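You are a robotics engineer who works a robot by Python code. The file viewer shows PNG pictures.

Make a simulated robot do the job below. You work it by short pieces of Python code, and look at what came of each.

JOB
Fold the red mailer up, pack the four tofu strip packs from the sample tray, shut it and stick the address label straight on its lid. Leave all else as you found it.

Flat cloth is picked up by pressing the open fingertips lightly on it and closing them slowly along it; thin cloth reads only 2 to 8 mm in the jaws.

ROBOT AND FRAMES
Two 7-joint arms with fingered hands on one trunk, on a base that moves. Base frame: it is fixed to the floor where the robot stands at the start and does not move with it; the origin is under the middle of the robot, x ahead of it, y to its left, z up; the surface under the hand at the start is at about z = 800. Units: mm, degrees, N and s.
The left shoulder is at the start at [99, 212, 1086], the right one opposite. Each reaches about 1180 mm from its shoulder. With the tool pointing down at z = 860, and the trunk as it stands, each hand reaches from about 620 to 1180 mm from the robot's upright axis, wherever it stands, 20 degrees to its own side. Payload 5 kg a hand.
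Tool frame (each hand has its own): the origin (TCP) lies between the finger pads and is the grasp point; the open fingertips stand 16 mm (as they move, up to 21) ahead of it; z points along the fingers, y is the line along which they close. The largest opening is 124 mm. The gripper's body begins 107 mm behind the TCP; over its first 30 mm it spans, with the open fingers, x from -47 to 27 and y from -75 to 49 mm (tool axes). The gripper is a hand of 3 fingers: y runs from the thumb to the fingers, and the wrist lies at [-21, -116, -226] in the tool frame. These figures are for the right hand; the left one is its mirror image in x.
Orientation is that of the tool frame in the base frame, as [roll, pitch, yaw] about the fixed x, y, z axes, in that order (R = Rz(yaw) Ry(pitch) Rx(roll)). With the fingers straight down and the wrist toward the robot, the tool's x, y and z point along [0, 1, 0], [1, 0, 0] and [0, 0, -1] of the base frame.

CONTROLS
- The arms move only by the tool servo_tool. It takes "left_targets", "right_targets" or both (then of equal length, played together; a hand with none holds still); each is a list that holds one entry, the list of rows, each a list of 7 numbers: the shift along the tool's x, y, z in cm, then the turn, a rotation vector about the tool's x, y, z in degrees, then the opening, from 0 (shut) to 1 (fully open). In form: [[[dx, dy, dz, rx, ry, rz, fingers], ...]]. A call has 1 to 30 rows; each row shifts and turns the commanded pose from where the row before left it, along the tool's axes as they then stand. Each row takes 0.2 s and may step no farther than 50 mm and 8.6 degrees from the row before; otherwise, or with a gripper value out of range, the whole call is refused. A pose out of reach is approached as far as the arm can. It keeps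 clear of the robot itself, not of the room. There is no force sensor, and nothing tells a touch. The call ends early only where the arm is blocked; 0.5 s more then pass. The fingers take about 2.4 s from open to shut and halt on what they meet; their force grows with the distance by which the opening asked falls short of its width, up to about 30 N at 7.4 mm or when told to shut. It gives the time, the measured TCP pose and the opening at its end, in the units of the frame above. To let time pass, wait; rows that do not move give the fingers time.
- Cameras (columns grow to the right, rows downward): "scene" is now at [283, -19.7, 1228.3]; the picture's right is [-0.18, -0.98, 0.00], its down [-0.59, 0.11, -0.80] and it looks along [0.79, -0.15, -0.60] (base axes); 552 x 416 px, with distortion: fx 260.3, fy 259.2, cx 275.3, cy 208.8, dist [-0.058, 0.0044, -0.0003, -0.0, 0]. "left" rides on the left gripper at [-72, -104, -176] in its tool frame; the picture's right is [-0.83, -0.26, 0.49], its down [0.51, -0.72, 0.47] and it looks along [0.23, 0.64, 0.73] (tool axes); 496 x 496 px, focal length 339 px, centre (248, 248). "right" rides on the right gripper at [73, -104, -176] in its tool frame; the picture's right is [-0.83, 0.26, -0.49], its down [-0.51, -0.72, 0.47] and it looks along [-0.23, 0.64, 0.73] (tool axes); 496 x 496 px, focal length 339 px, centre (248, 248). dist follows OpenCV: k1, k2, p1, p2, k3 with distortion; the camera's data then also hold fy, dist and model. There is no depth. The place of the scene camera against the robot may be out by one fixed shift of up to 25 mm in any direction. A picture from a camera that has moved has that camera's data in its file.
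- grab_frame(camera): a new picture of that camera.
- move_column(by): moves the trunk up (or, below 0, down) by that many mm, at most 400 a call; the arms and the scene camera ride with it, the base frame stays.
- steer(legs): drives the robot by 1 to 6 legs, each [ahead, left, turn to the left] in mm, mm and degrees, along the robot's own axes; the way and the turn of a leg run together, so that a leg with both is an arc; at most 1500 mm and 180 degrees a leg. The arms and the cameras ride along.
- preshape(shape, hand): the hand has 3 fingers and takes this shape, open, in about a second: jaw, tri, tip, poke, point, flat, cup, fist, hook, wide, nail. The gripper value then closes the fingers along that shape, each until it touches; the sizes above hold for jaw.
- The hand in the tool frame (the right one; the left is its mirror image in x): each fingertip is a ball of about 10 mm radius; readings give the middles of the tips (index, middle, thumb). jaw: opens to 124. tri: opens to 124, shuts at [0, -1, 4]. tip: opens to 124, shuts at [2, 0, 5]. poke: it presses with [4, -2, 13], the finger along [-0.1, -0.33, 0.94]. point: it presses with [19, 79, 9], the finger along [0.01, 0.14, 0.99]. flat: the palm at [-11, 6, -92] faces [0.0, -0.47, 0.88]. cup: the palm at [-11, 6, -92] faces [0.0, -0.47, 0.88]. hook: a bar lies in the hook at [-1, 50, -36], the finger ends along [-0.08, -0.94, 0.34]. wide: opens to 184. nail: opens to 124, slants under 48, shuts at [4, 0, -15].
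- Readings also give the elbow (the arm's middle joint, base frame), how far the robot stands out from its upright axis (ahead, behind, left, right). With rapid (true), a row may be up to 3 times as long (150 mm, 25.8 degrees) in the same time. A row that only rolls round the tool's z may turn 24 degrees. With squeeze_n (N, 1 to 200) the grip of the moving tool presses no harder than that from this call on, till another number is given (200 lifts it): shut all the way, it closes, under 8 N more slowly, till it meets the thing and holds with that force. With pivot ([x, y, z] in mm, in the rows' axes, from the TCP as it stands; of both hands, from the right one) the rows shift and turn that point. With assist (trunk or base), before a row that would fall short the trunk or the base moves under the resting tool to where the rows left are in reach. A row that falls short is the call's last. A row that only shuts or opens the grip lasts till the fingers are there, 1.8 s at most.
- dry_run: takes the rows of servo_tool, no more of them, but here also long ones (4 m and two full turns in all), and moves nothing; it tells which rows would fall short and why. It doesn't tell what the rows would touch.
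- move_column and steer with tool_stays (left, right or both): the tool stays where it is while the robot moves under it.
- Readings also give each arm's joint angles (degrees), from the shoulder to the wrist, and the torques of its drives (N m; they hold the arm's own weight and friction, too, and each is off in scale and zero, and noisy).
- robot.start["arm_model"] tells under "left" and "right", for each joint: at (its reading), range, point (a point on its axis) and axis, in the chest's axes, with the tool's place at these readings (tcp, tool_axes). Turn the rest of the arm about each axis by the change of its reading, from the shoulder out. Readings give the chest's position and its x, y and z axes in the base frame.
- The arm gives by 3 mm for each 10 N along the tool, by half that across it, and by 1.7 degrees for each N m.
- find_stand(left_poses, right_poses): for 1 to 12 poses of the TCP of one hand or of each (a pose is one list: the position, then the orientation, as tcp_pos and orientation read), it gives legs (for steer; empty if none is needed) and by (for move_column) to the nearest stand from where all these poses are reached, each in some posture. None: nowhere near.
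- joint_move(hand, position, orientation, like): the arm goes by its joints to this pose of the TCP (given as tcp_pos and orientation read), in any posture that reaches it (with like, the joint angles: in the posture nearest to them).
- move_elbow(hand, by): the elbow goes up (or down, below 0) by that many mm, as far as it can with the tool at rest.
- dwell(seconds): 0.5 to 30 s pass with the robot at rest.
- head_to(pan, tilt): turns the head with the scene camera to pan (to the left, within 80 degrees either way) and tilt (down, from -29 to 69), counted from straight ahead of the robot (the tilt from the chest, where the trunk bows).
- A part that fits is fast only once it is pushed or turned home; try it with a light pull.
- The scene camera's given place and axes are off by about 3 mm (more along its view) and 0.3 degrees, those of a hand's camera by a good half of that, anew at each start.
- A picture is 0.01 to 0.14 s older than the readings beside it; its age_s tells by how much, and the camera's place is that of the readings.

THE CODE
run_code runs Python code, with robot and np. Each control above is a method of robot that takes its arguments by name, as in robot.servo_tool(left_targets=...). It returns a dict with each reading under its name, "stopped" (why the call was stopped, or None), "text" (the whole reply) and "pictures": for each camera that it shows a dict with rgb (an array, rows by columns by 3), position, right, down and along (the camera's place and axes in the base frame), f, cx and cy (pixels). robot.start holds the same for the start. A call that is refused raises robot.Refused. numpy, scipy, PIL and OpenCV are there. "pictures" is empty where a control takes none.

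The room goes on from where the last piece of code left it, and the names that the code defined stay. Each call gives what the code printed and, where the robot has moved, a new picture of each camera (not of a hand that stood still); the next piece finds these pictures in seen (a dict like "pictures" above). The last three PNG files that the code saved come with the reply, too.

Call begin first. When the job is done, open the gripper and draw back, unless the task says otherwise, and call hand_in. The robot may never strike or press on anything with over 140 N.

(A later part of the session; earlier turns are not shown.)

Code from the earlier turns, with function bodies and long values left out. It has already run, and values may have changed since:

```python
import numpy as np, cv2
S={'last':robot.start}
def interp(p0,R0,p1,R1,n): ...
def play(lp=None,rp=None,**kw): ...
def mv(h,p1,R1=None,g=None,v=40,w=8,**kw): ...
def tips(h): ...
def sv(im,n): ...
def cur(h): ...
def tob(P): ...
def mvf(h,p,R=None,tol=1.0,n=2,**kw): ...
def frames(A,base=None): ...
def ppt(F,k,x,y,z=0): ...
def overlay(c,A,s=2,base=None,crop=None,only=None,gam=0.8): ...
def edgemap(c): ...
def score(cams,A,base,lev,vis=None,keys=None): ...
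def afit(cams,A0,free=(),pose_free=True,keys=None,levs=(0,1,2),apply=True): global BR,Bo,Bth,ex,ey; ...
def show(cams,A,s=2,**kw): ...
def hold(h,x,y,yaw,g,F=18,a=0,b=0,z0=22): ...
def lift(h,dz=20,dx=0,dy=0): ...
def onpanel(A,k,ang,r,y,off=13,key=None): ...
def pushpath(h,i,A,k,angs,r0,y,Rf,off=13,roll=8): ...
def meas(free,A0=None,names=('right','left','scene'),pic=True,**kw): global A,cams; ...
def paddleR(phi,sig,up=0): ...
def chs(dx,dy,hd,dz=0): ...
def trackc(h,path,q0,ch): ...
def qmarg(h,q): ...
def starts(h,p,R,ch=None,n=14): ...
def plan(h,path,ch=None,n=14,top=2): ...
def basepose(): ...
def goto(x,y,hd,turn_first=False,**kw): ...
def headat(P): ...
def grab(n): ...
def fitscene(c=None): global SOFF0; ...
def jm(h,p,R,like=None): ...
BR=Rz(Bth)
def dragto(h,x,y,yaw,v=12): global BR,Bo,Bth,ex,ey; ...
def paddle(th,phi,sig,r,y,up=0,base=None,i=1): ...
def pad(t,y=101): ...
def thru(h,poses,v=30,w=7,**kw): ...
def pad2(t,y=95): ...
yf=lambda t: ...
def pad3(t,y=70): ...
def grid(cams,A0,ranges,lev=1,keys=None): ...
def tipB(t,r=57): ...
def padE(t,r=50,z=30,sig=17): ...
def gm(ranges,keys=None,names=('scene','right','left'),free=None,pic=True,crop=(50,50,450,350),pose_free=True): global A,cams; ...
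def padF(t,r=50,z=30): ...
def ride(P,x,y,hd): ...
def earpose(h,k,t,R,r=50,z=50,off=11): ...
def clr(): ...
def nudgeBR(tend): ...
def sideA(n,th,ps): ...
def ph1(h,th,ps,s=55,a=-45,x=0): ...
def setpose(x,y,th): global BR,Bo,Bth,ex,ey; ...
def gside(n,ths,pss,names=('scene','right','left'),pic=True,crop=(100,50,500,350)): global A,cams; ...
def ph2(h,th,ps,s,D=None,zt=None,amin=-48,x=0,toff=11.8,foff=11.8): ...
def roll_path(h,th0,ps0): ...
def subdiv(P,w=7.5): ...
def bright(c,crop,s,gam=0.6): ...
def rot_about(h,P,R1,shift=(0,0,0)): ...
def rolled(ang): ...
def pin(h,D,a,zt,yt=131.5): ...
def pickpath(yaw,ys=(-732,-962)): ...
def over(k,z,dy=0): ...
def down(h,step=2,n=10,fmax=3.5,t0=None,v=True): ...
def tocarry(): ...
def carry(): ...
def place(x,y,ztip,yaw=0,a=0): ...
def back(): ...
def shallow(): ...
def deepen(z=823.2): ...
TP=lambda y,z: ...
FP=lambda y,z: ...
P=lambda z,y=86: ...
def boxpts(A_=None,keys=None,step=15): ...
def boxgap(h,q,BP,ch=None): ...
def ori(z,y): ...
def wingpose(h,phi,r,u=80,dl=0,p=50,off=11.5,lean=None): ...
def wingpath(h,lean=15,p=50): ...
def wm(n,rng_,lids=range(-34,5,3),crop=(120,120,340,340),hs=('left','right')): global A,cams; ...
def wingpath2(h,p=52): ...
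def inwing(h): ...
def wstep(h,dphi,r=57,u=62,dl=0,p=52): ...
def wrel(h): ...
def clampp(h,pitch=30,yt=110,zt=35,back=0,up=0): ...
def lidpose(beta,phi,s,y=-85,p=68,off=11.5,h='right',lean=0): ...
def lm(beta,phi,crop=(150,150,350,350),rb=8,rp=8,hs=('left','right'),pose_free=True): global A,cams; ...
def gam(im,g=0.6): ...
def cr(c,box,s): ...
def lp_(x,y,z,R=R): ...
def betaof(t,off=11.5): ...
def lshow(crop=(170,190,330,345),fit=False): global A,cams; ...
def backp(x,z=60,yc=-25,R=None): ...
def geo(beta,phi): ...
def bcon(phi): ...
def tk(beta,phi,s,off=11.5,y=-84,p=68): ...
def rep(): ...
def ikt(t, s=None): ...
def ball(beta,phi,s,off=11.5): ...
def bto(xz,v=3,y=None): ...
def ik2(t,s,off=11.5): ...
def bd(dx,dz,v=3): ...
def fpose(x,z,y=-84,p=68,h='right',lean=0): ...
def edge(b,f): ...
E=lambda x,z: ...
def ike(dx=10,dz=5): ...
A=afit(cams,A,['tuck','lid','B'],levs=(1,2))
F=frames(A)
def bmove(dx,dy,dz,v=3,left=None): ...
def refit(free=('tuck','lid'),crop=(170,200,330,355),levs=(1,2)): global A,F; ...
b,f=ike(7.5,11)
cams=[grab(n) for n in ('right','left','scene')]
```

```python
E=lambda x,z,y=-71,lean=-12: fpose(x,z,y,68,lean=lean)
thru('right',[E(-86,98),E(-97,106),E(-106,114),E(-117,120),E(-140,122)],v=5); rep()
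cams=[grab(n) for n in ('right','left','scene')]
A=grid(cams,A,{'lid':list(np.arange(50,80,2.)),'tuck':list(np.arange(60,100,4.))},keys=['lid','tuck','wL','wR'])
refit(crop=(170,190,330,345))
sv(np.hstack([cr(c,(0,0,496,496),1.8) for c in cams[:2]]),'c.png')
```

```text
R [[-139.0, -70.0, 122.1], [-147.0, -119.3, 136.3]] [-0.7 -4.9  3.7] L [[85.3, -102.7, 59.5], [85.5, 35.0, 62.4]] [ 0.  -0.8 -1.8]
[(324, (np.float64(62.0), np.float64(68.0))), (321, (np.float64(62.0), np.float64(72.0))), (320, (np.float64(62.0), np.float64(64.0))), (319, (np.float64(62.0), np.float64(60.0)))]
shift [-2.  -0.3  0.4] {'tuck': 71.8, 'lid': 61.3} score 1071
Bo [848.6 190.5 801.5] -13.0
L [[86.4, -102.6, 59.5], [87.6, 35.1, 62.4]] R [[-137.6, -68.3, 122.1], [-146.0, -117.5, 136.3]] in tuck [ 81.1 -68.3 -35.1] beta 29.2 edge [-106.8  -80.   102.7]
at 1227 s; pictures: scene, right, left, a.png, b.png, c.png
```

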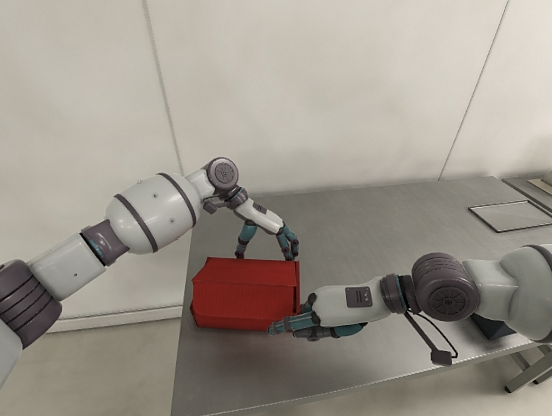

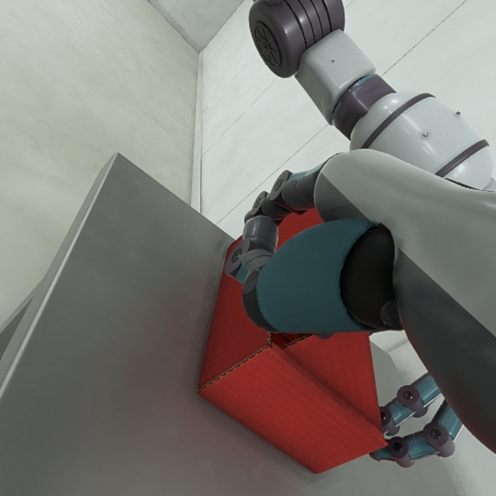

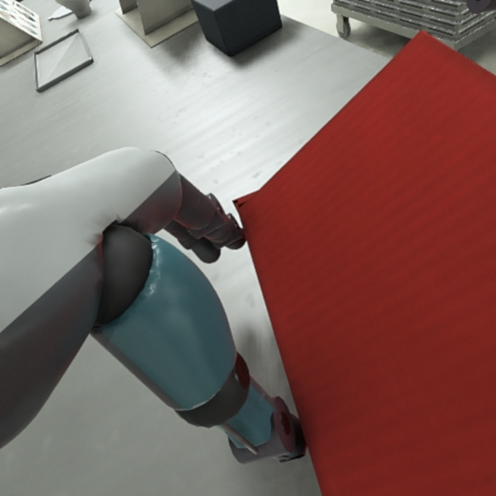

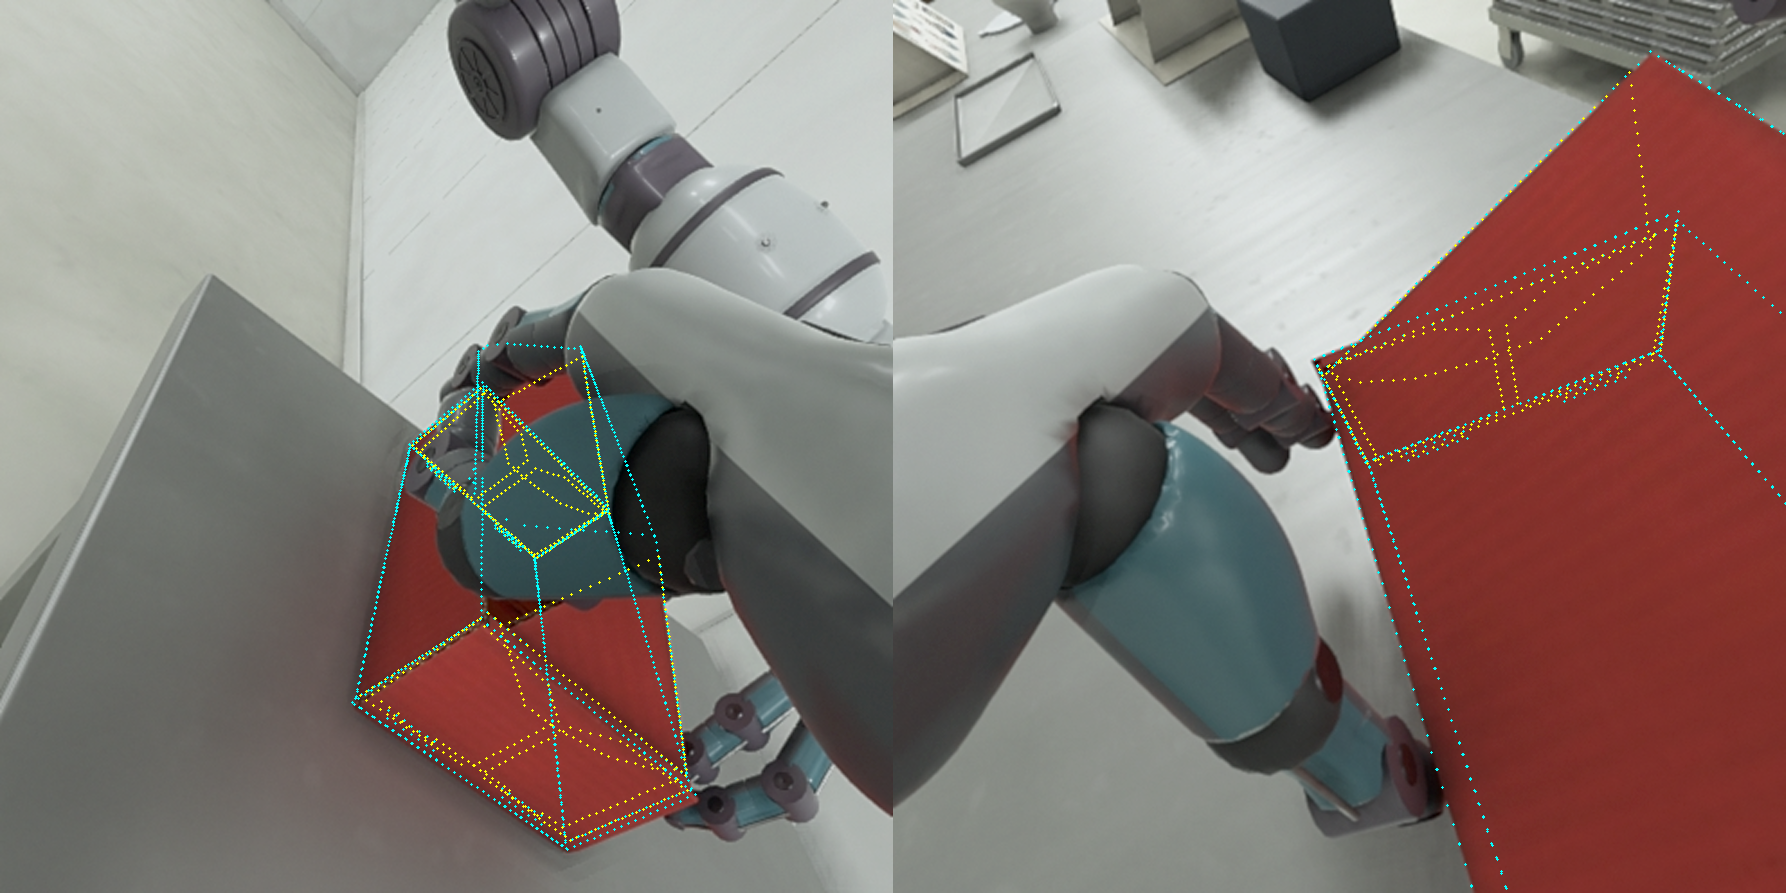

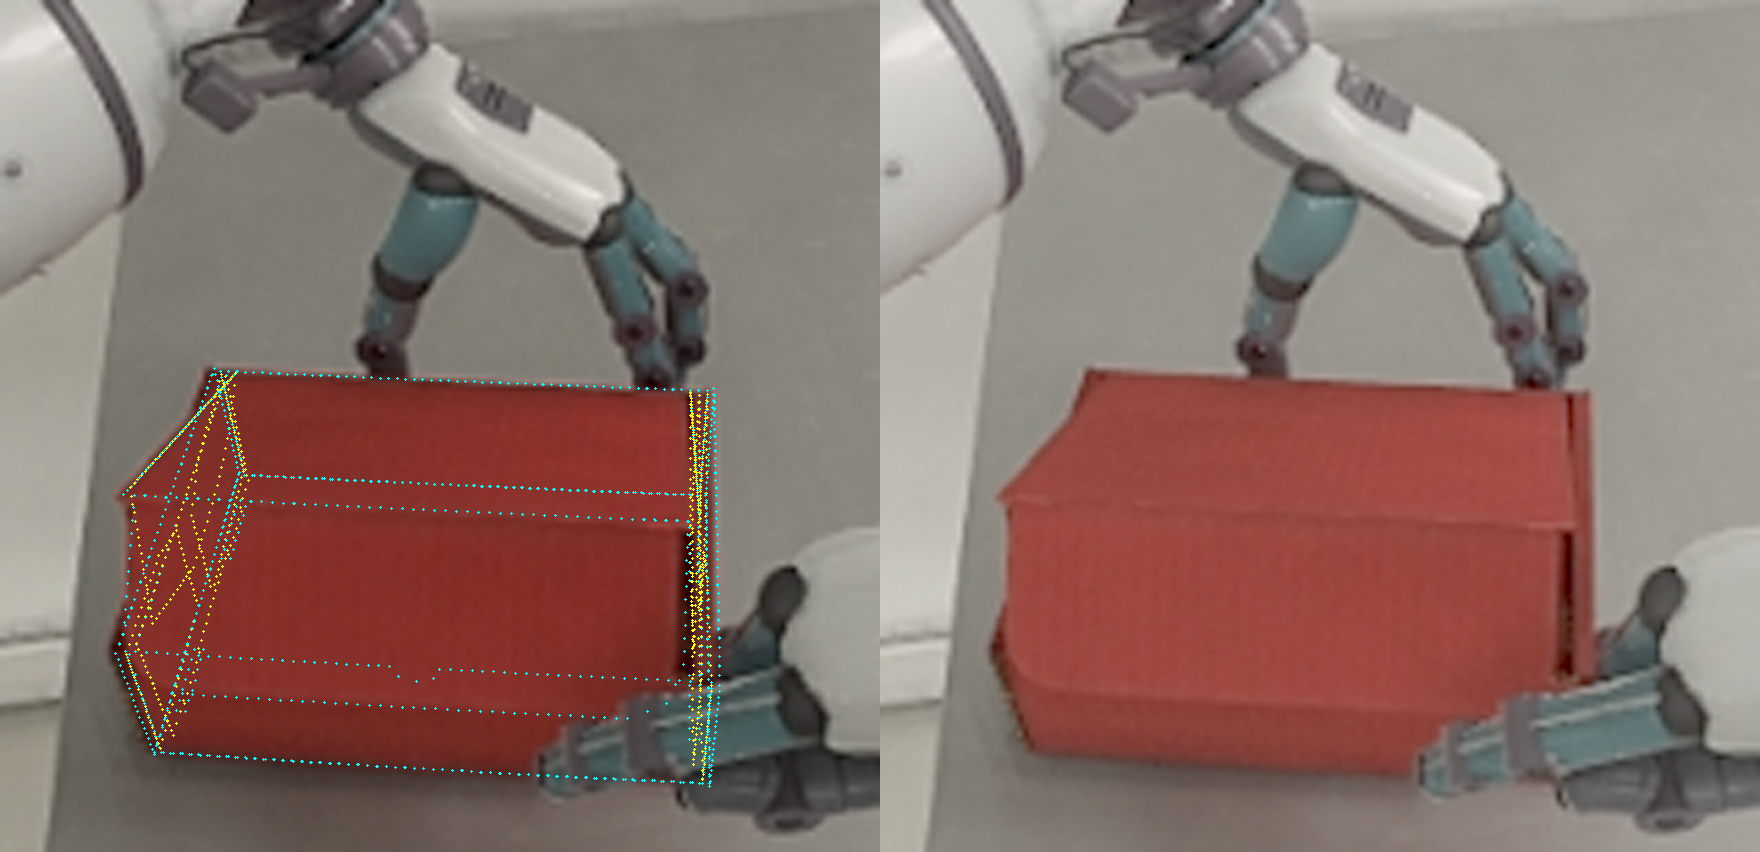

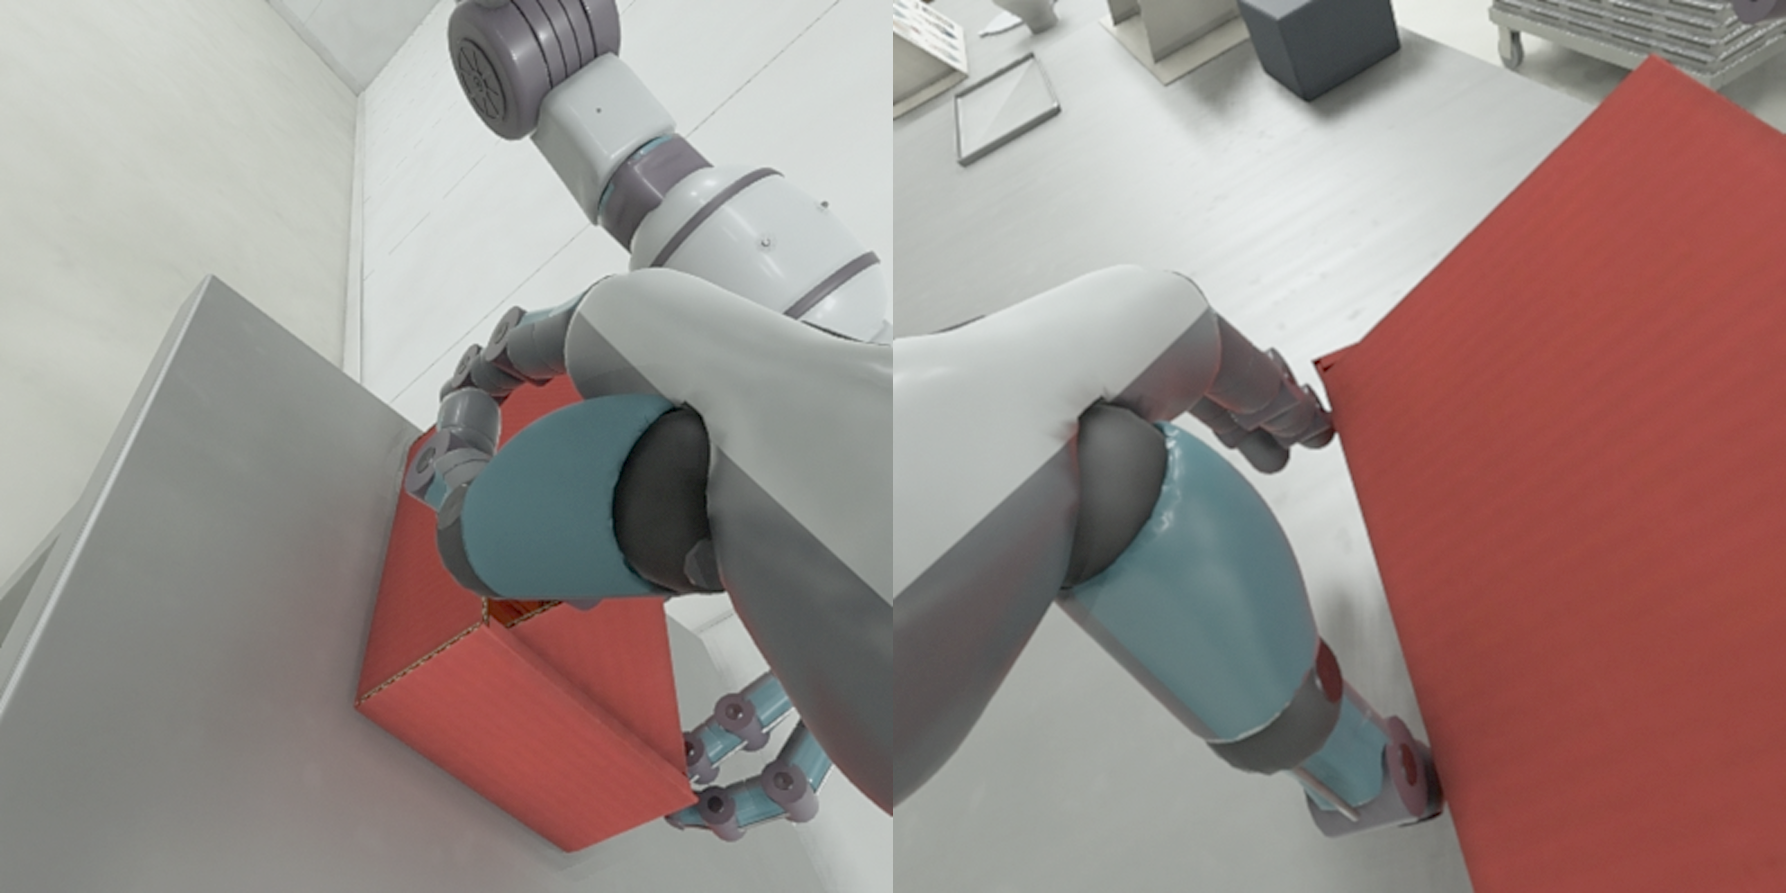

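```python
setpose(848.8,190.5,-13.0); A['tuck']=74
E=lambda x,z,y=-74,lean=0: fpose(x,z,y,68,lean=lean)
mv('right',*E(-120,135),v=12); mvf('right',*E(-102,124),v=6)
tR=np.array(S['last']['right_joint torques']); tL=np.array(S['last']['left_joint torques'])
thru('right',[E(-93,122),E(-85,120),E(-77,118)],v=4); rep()
cams=[grab(n) for n in ('right','left','scene')]
A=grid(cams,A,{'lid':list(np.arange(56,80,2.)),'tuck':list(np.arange(72,108,4.))},keys=['lid','tuck','wL','wR'])
refit(crop=(170,190,330,345))
sv(np.hstack([cr(c,(0,0,496,496),1.8) for c in cams[:2]]),'c.png')
```

```text
R [[-79.4, -71.1, 120.5], [-82.0, -121.3, 135.1]] [-2.   0.5 -2.1] L [[88.0, -103.3, 61.5], [89.6, 39.3, 61.8]] [2.5 0.8 0.9]
[(365, (np.float64(62.0), np.float64(92.0))), (365, (np.float64(62.0), np.float64(88.0))), (354, (np.float64(62.0), np.float64(104.0))), (354, (np.float64(62.0), np.float64(84.0)))]
shift [ 0.4 -2.   0.1] {'tuck': 89.0, 'lid': 61.6} score 1103
Bo [849.2 188.4 801.5] -12.9
L [[87.0, -101.5, 61.5], [88.8, 41.0, 61.8]] R [[-80.4, -69.1, 120.5], [-83.1, -119.2, 135.1]] in tuck [ 38.9 -69.1  -7.5] beta 28.9 edge [-90.2 -80.   88.4]
at 1232 s; pictures: scene, right, a.png, b.png, c.png
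```

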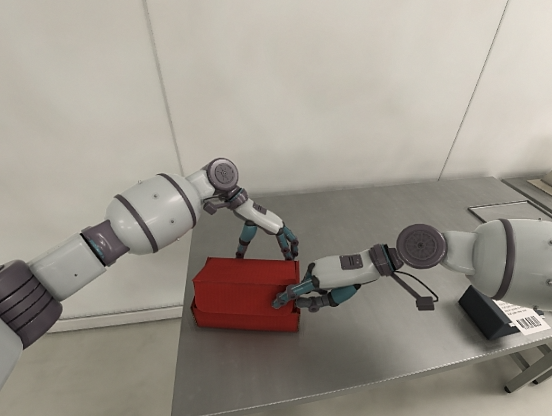

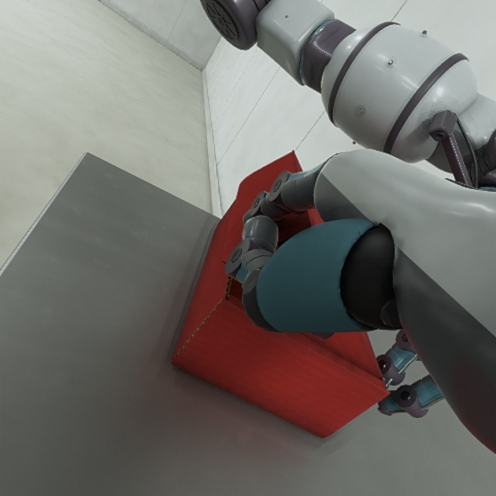

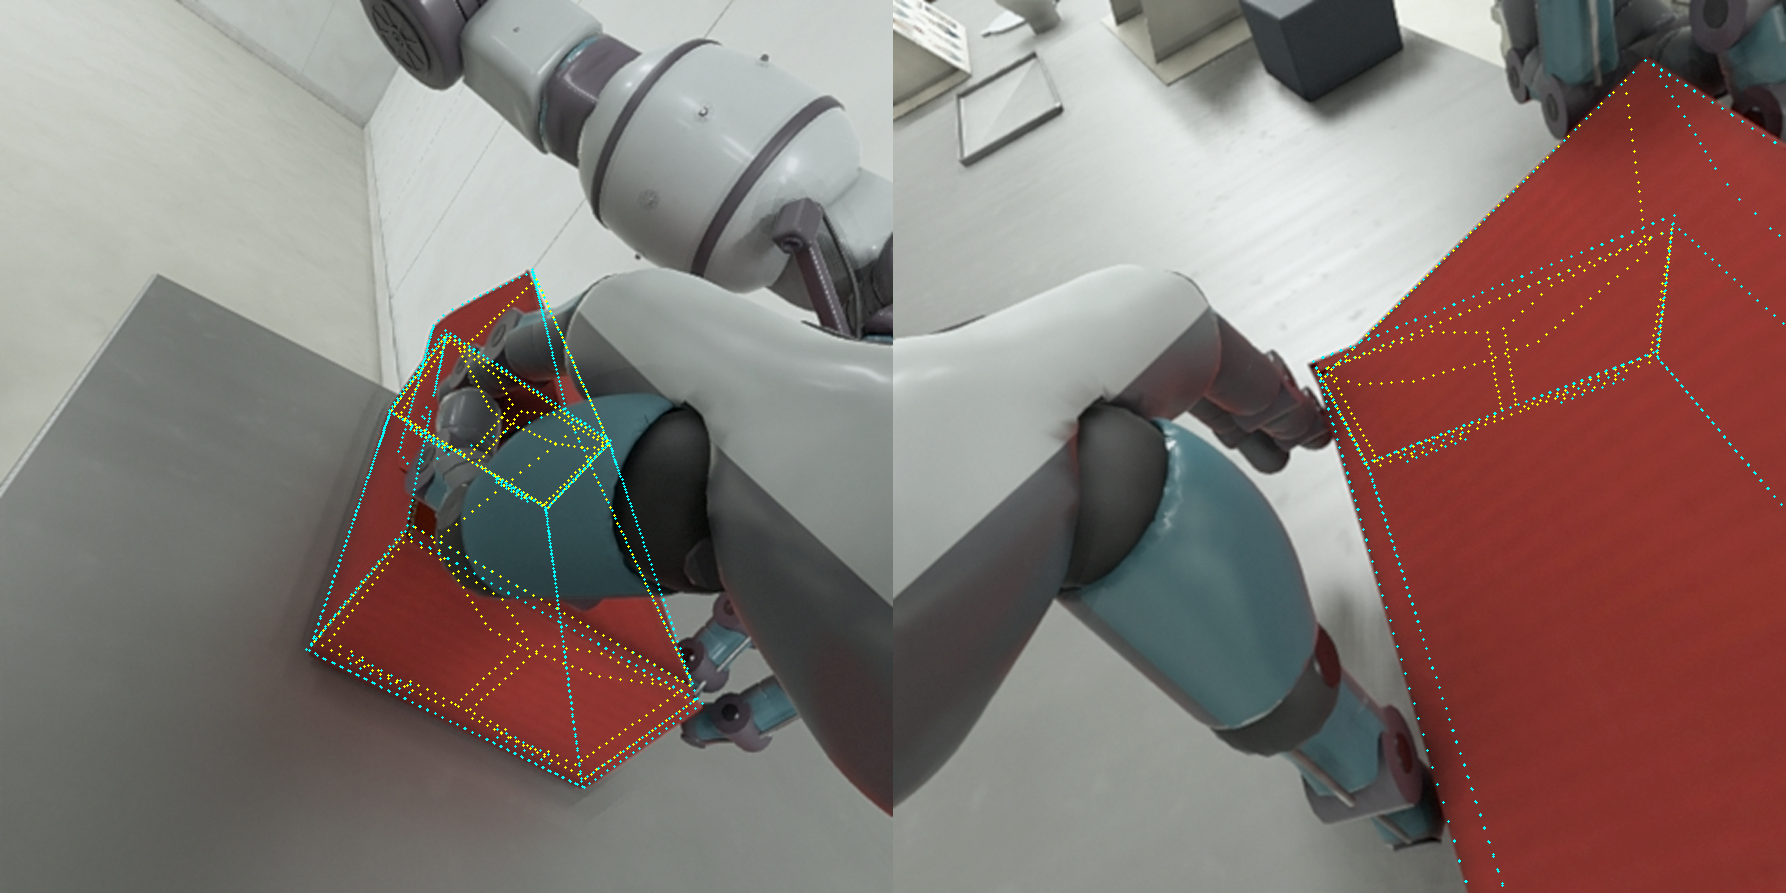

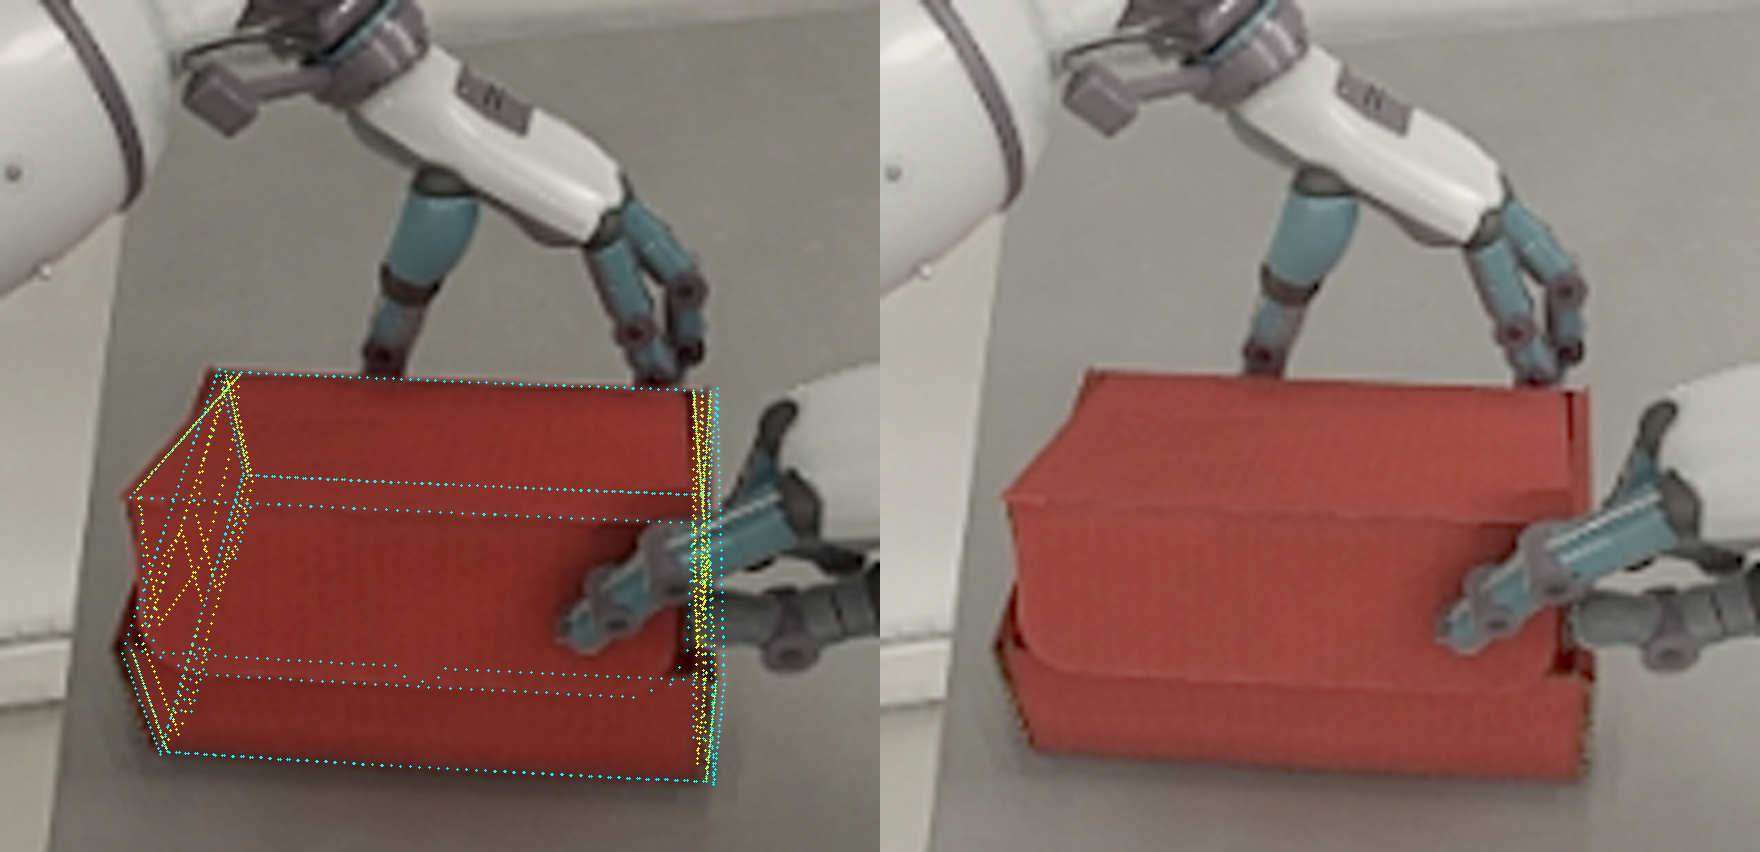

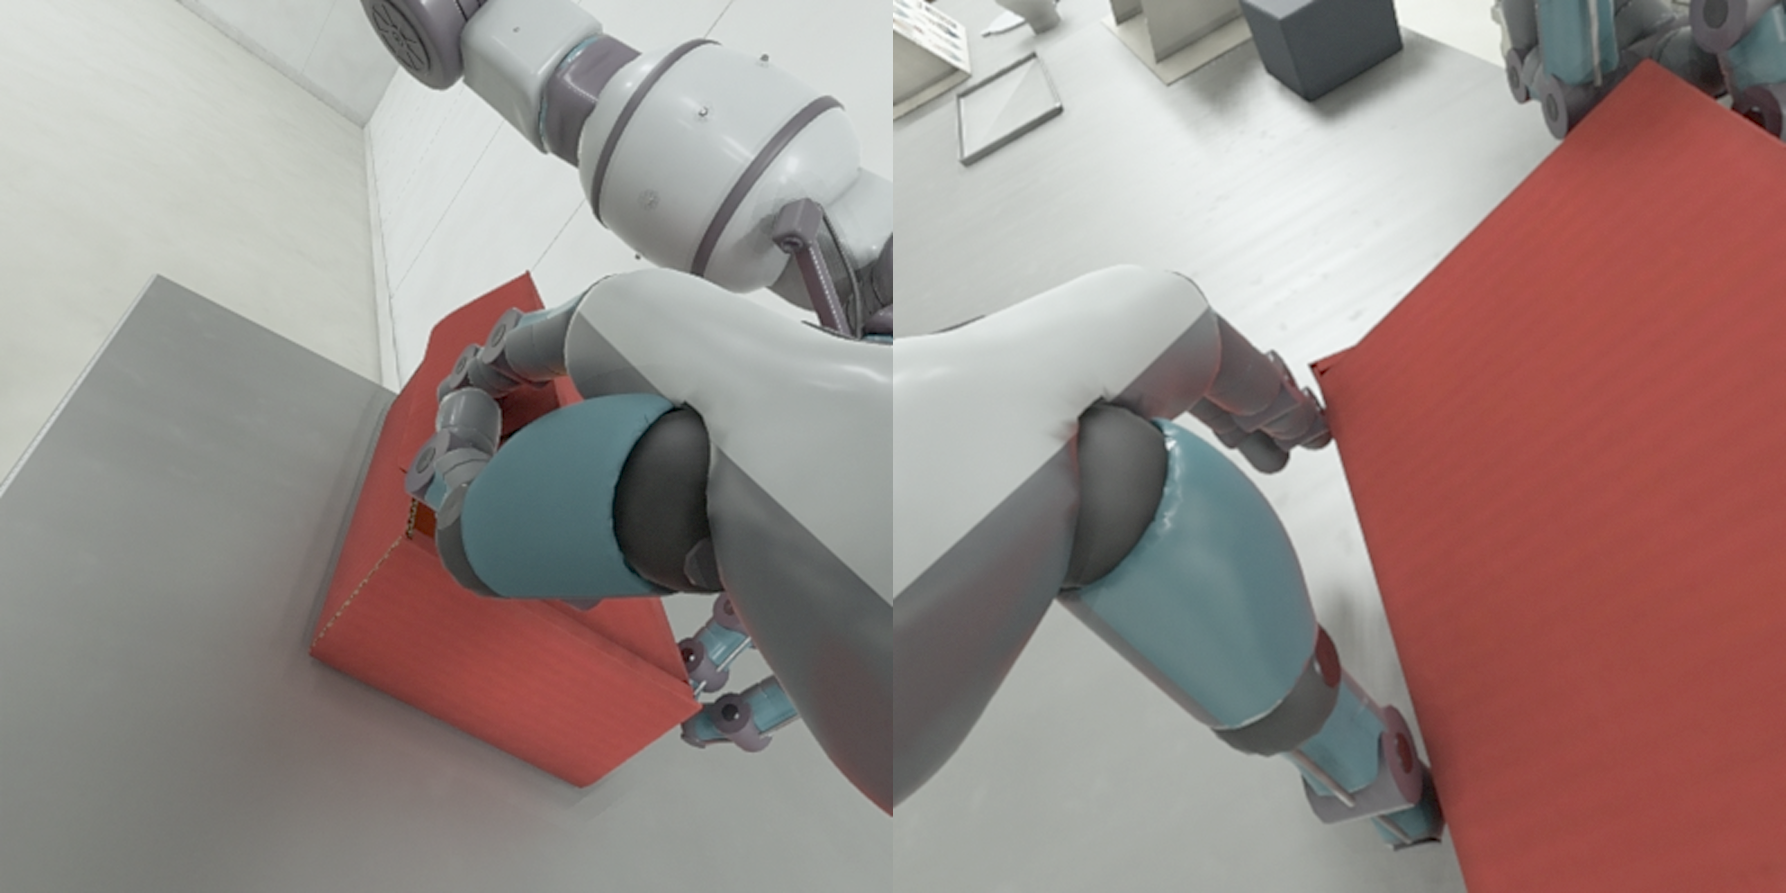

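```python
setpose(849.2,190,-12.9)
bmove(14,0,-1)
cams=[grab(n) for n in ('right','left','scene')]
A=grid(cams,A,{'lid':list(np.arange(56,68,1.5)),'tuck':list(np.arange(94,114,3.))},keys=['lid','tuck','wL','wR'])
refit(crop=(170,190,330,345))
sv(np.hstack([cr(cams[0],(150,130,350,330),4.4),cr(cams[2],(180,240,310,340),8.8)]),'c.png')
```

```text
R [[-66.6, -70.9, 120.5], [-69.4, -121.5, 134.3]] [-3.9  3.9 -2.8] L [[88.7, -103.3, 62.8], [90.0, 40.1, 63.0]] [ 3.3 -0.5  2.4]
[(424, (np.float64(59.0), np.float64(103.0))), (422, (np.float64(59.0), np.float64(106.0))), (418, (np.float64(59.0), np.float64(109.0))), (416, (np.float64(60.5), np.float64(106.0)))]
shift [ 2.3 -0.7  0.3] {'tuck': 99.6, 'lid': 60.0} score 1308
Bo [851.5 189.3 801.5] -12.6
L [[85.8, -103.5, 62.8], [87.8, 39.9, 63.0]] R [[-69.3, -70.4, 120.5], [-72.4, -120.9, 134.3]] in tuck [ 37.5 -70.4  -3.8] beta 30.5 edge [-78.  -80.   87.3]
at 1235 s; pictures: scene, right, a.png, b.png
```

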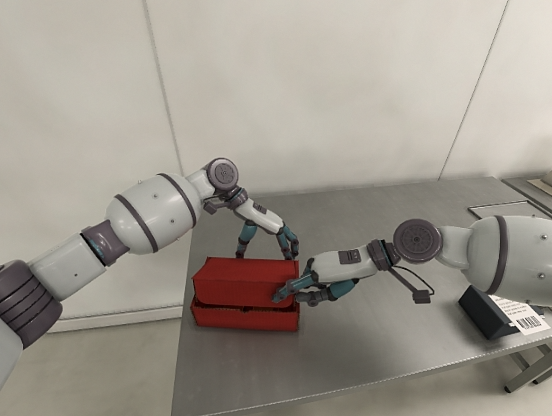

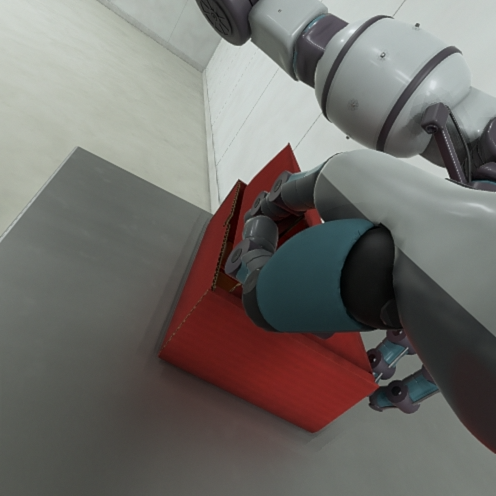

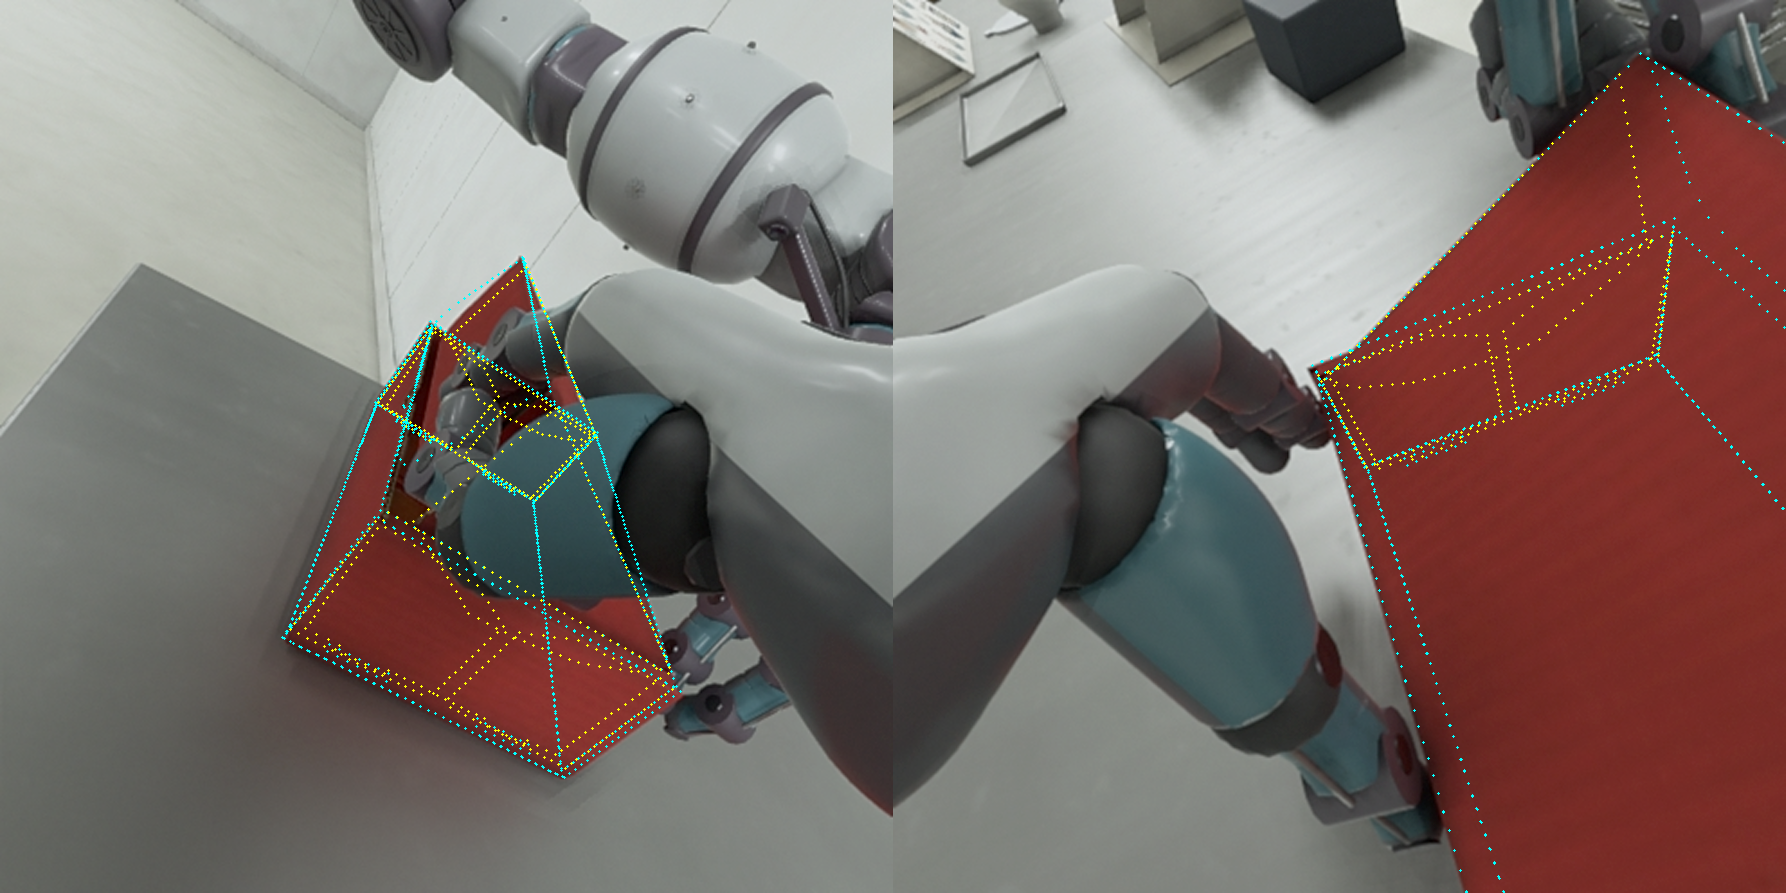

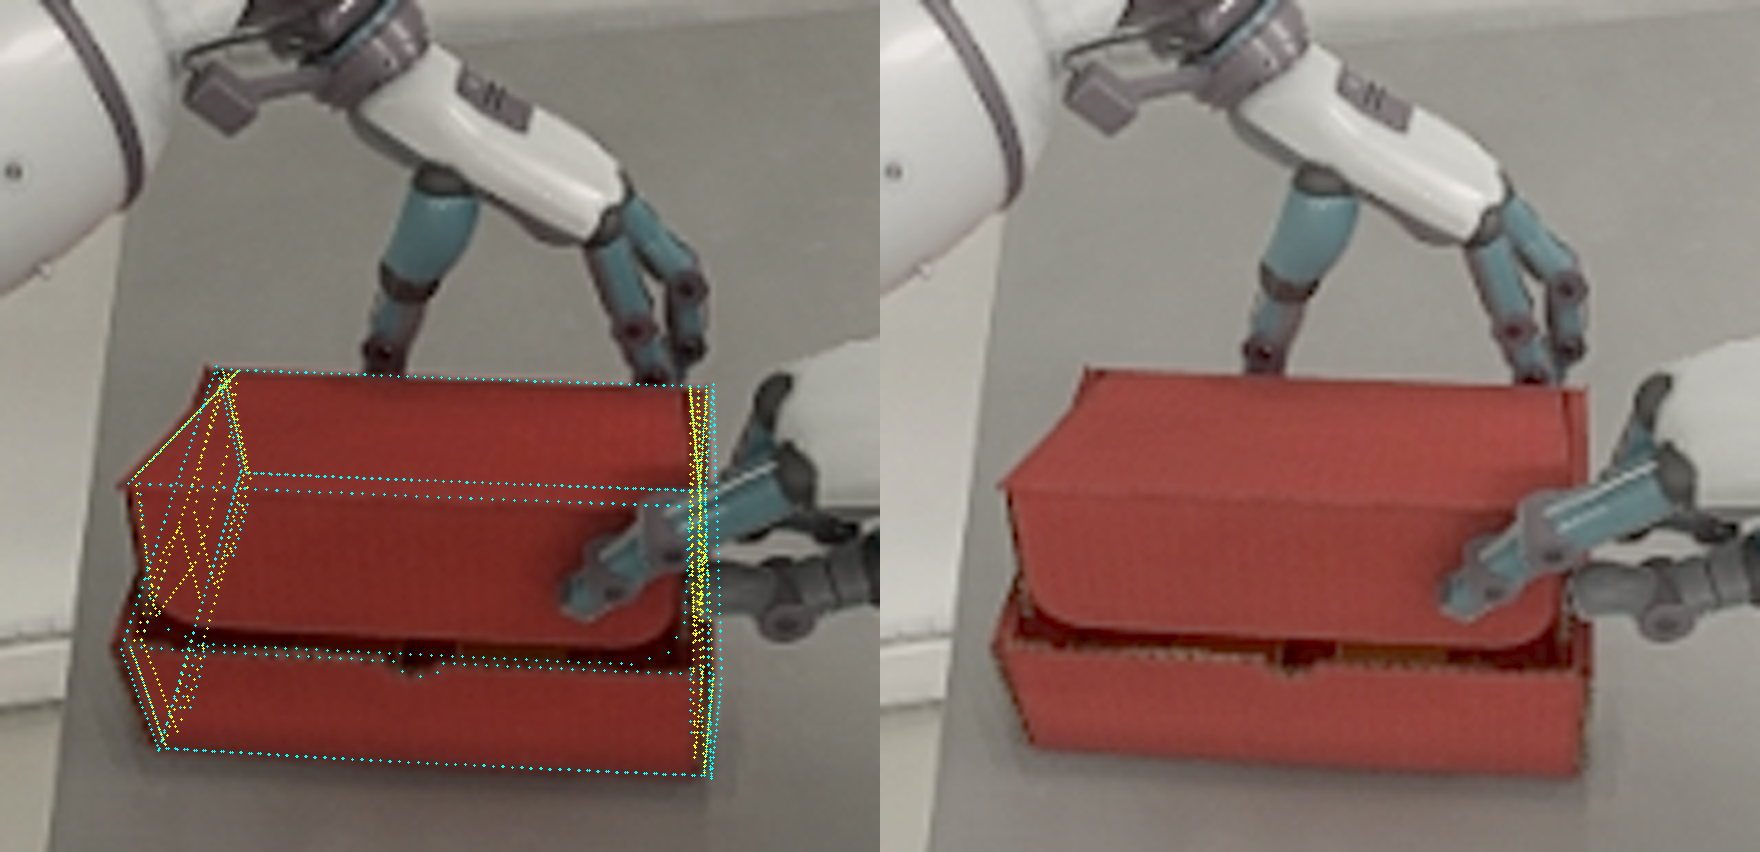

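```python
bmove(0,0,-9,v=2.5)
bmove(-4,0,-12,v=2.5)
cams=[grab(n) for n in ('right','left','scene')]
A['tuck']=104
A=grid(cams,A,{'lid':list(np.arange(58,74,1.5))},keys=['lid','tuck','wL','wR'])
refit(free=('lid',),crop=(170,190,330,345))
sv(np.hstack([cr(cams[0],(150,130,350,330),4.4),cr(cams[2],(180,240,310,340),8.8)]),'c.png')
```

```text
R [[-67.9, -71.8, 112.9], [-72.3, -121.5, 127.1]] [-5.1  4.2 -1.4] L [[85.2, -106.5, 62.1], [86.2, 34.3, 60.8]] [5.  2.7 0.8]
R [[-72.9, -71.8, 97.9], [-76.6, -121.2, 112.8]] [-5.7  2.2 -2.4] L [[85.5, -106.7, 62.2], [86.4, 34.1, 60.9]] [ 6.3  2.3 -0. ]
[(375, (np.float64(68.5),)), (343, (np.float64(67.0),)), (334, (np.float64(70.0),)), (324, (np.float64(64.0),))]
shift [1.  0.  0.3] {'lid': 68.8} score 1244
Bo [852.5 189.3 801.5] -12.3
L [[84.0, -107.4, 62.2], [85.6, 33.4, 60.9]] R [[-74.2, -71.7, 97.9], [-78.2, -121.0, 112.8]] in tuck [ 36.8 -71.7  -6.8] beta 21.7 edge [-72.2 -80.   62.5]
at 1241 s; pictures: scene, right, a.png, b.png
```

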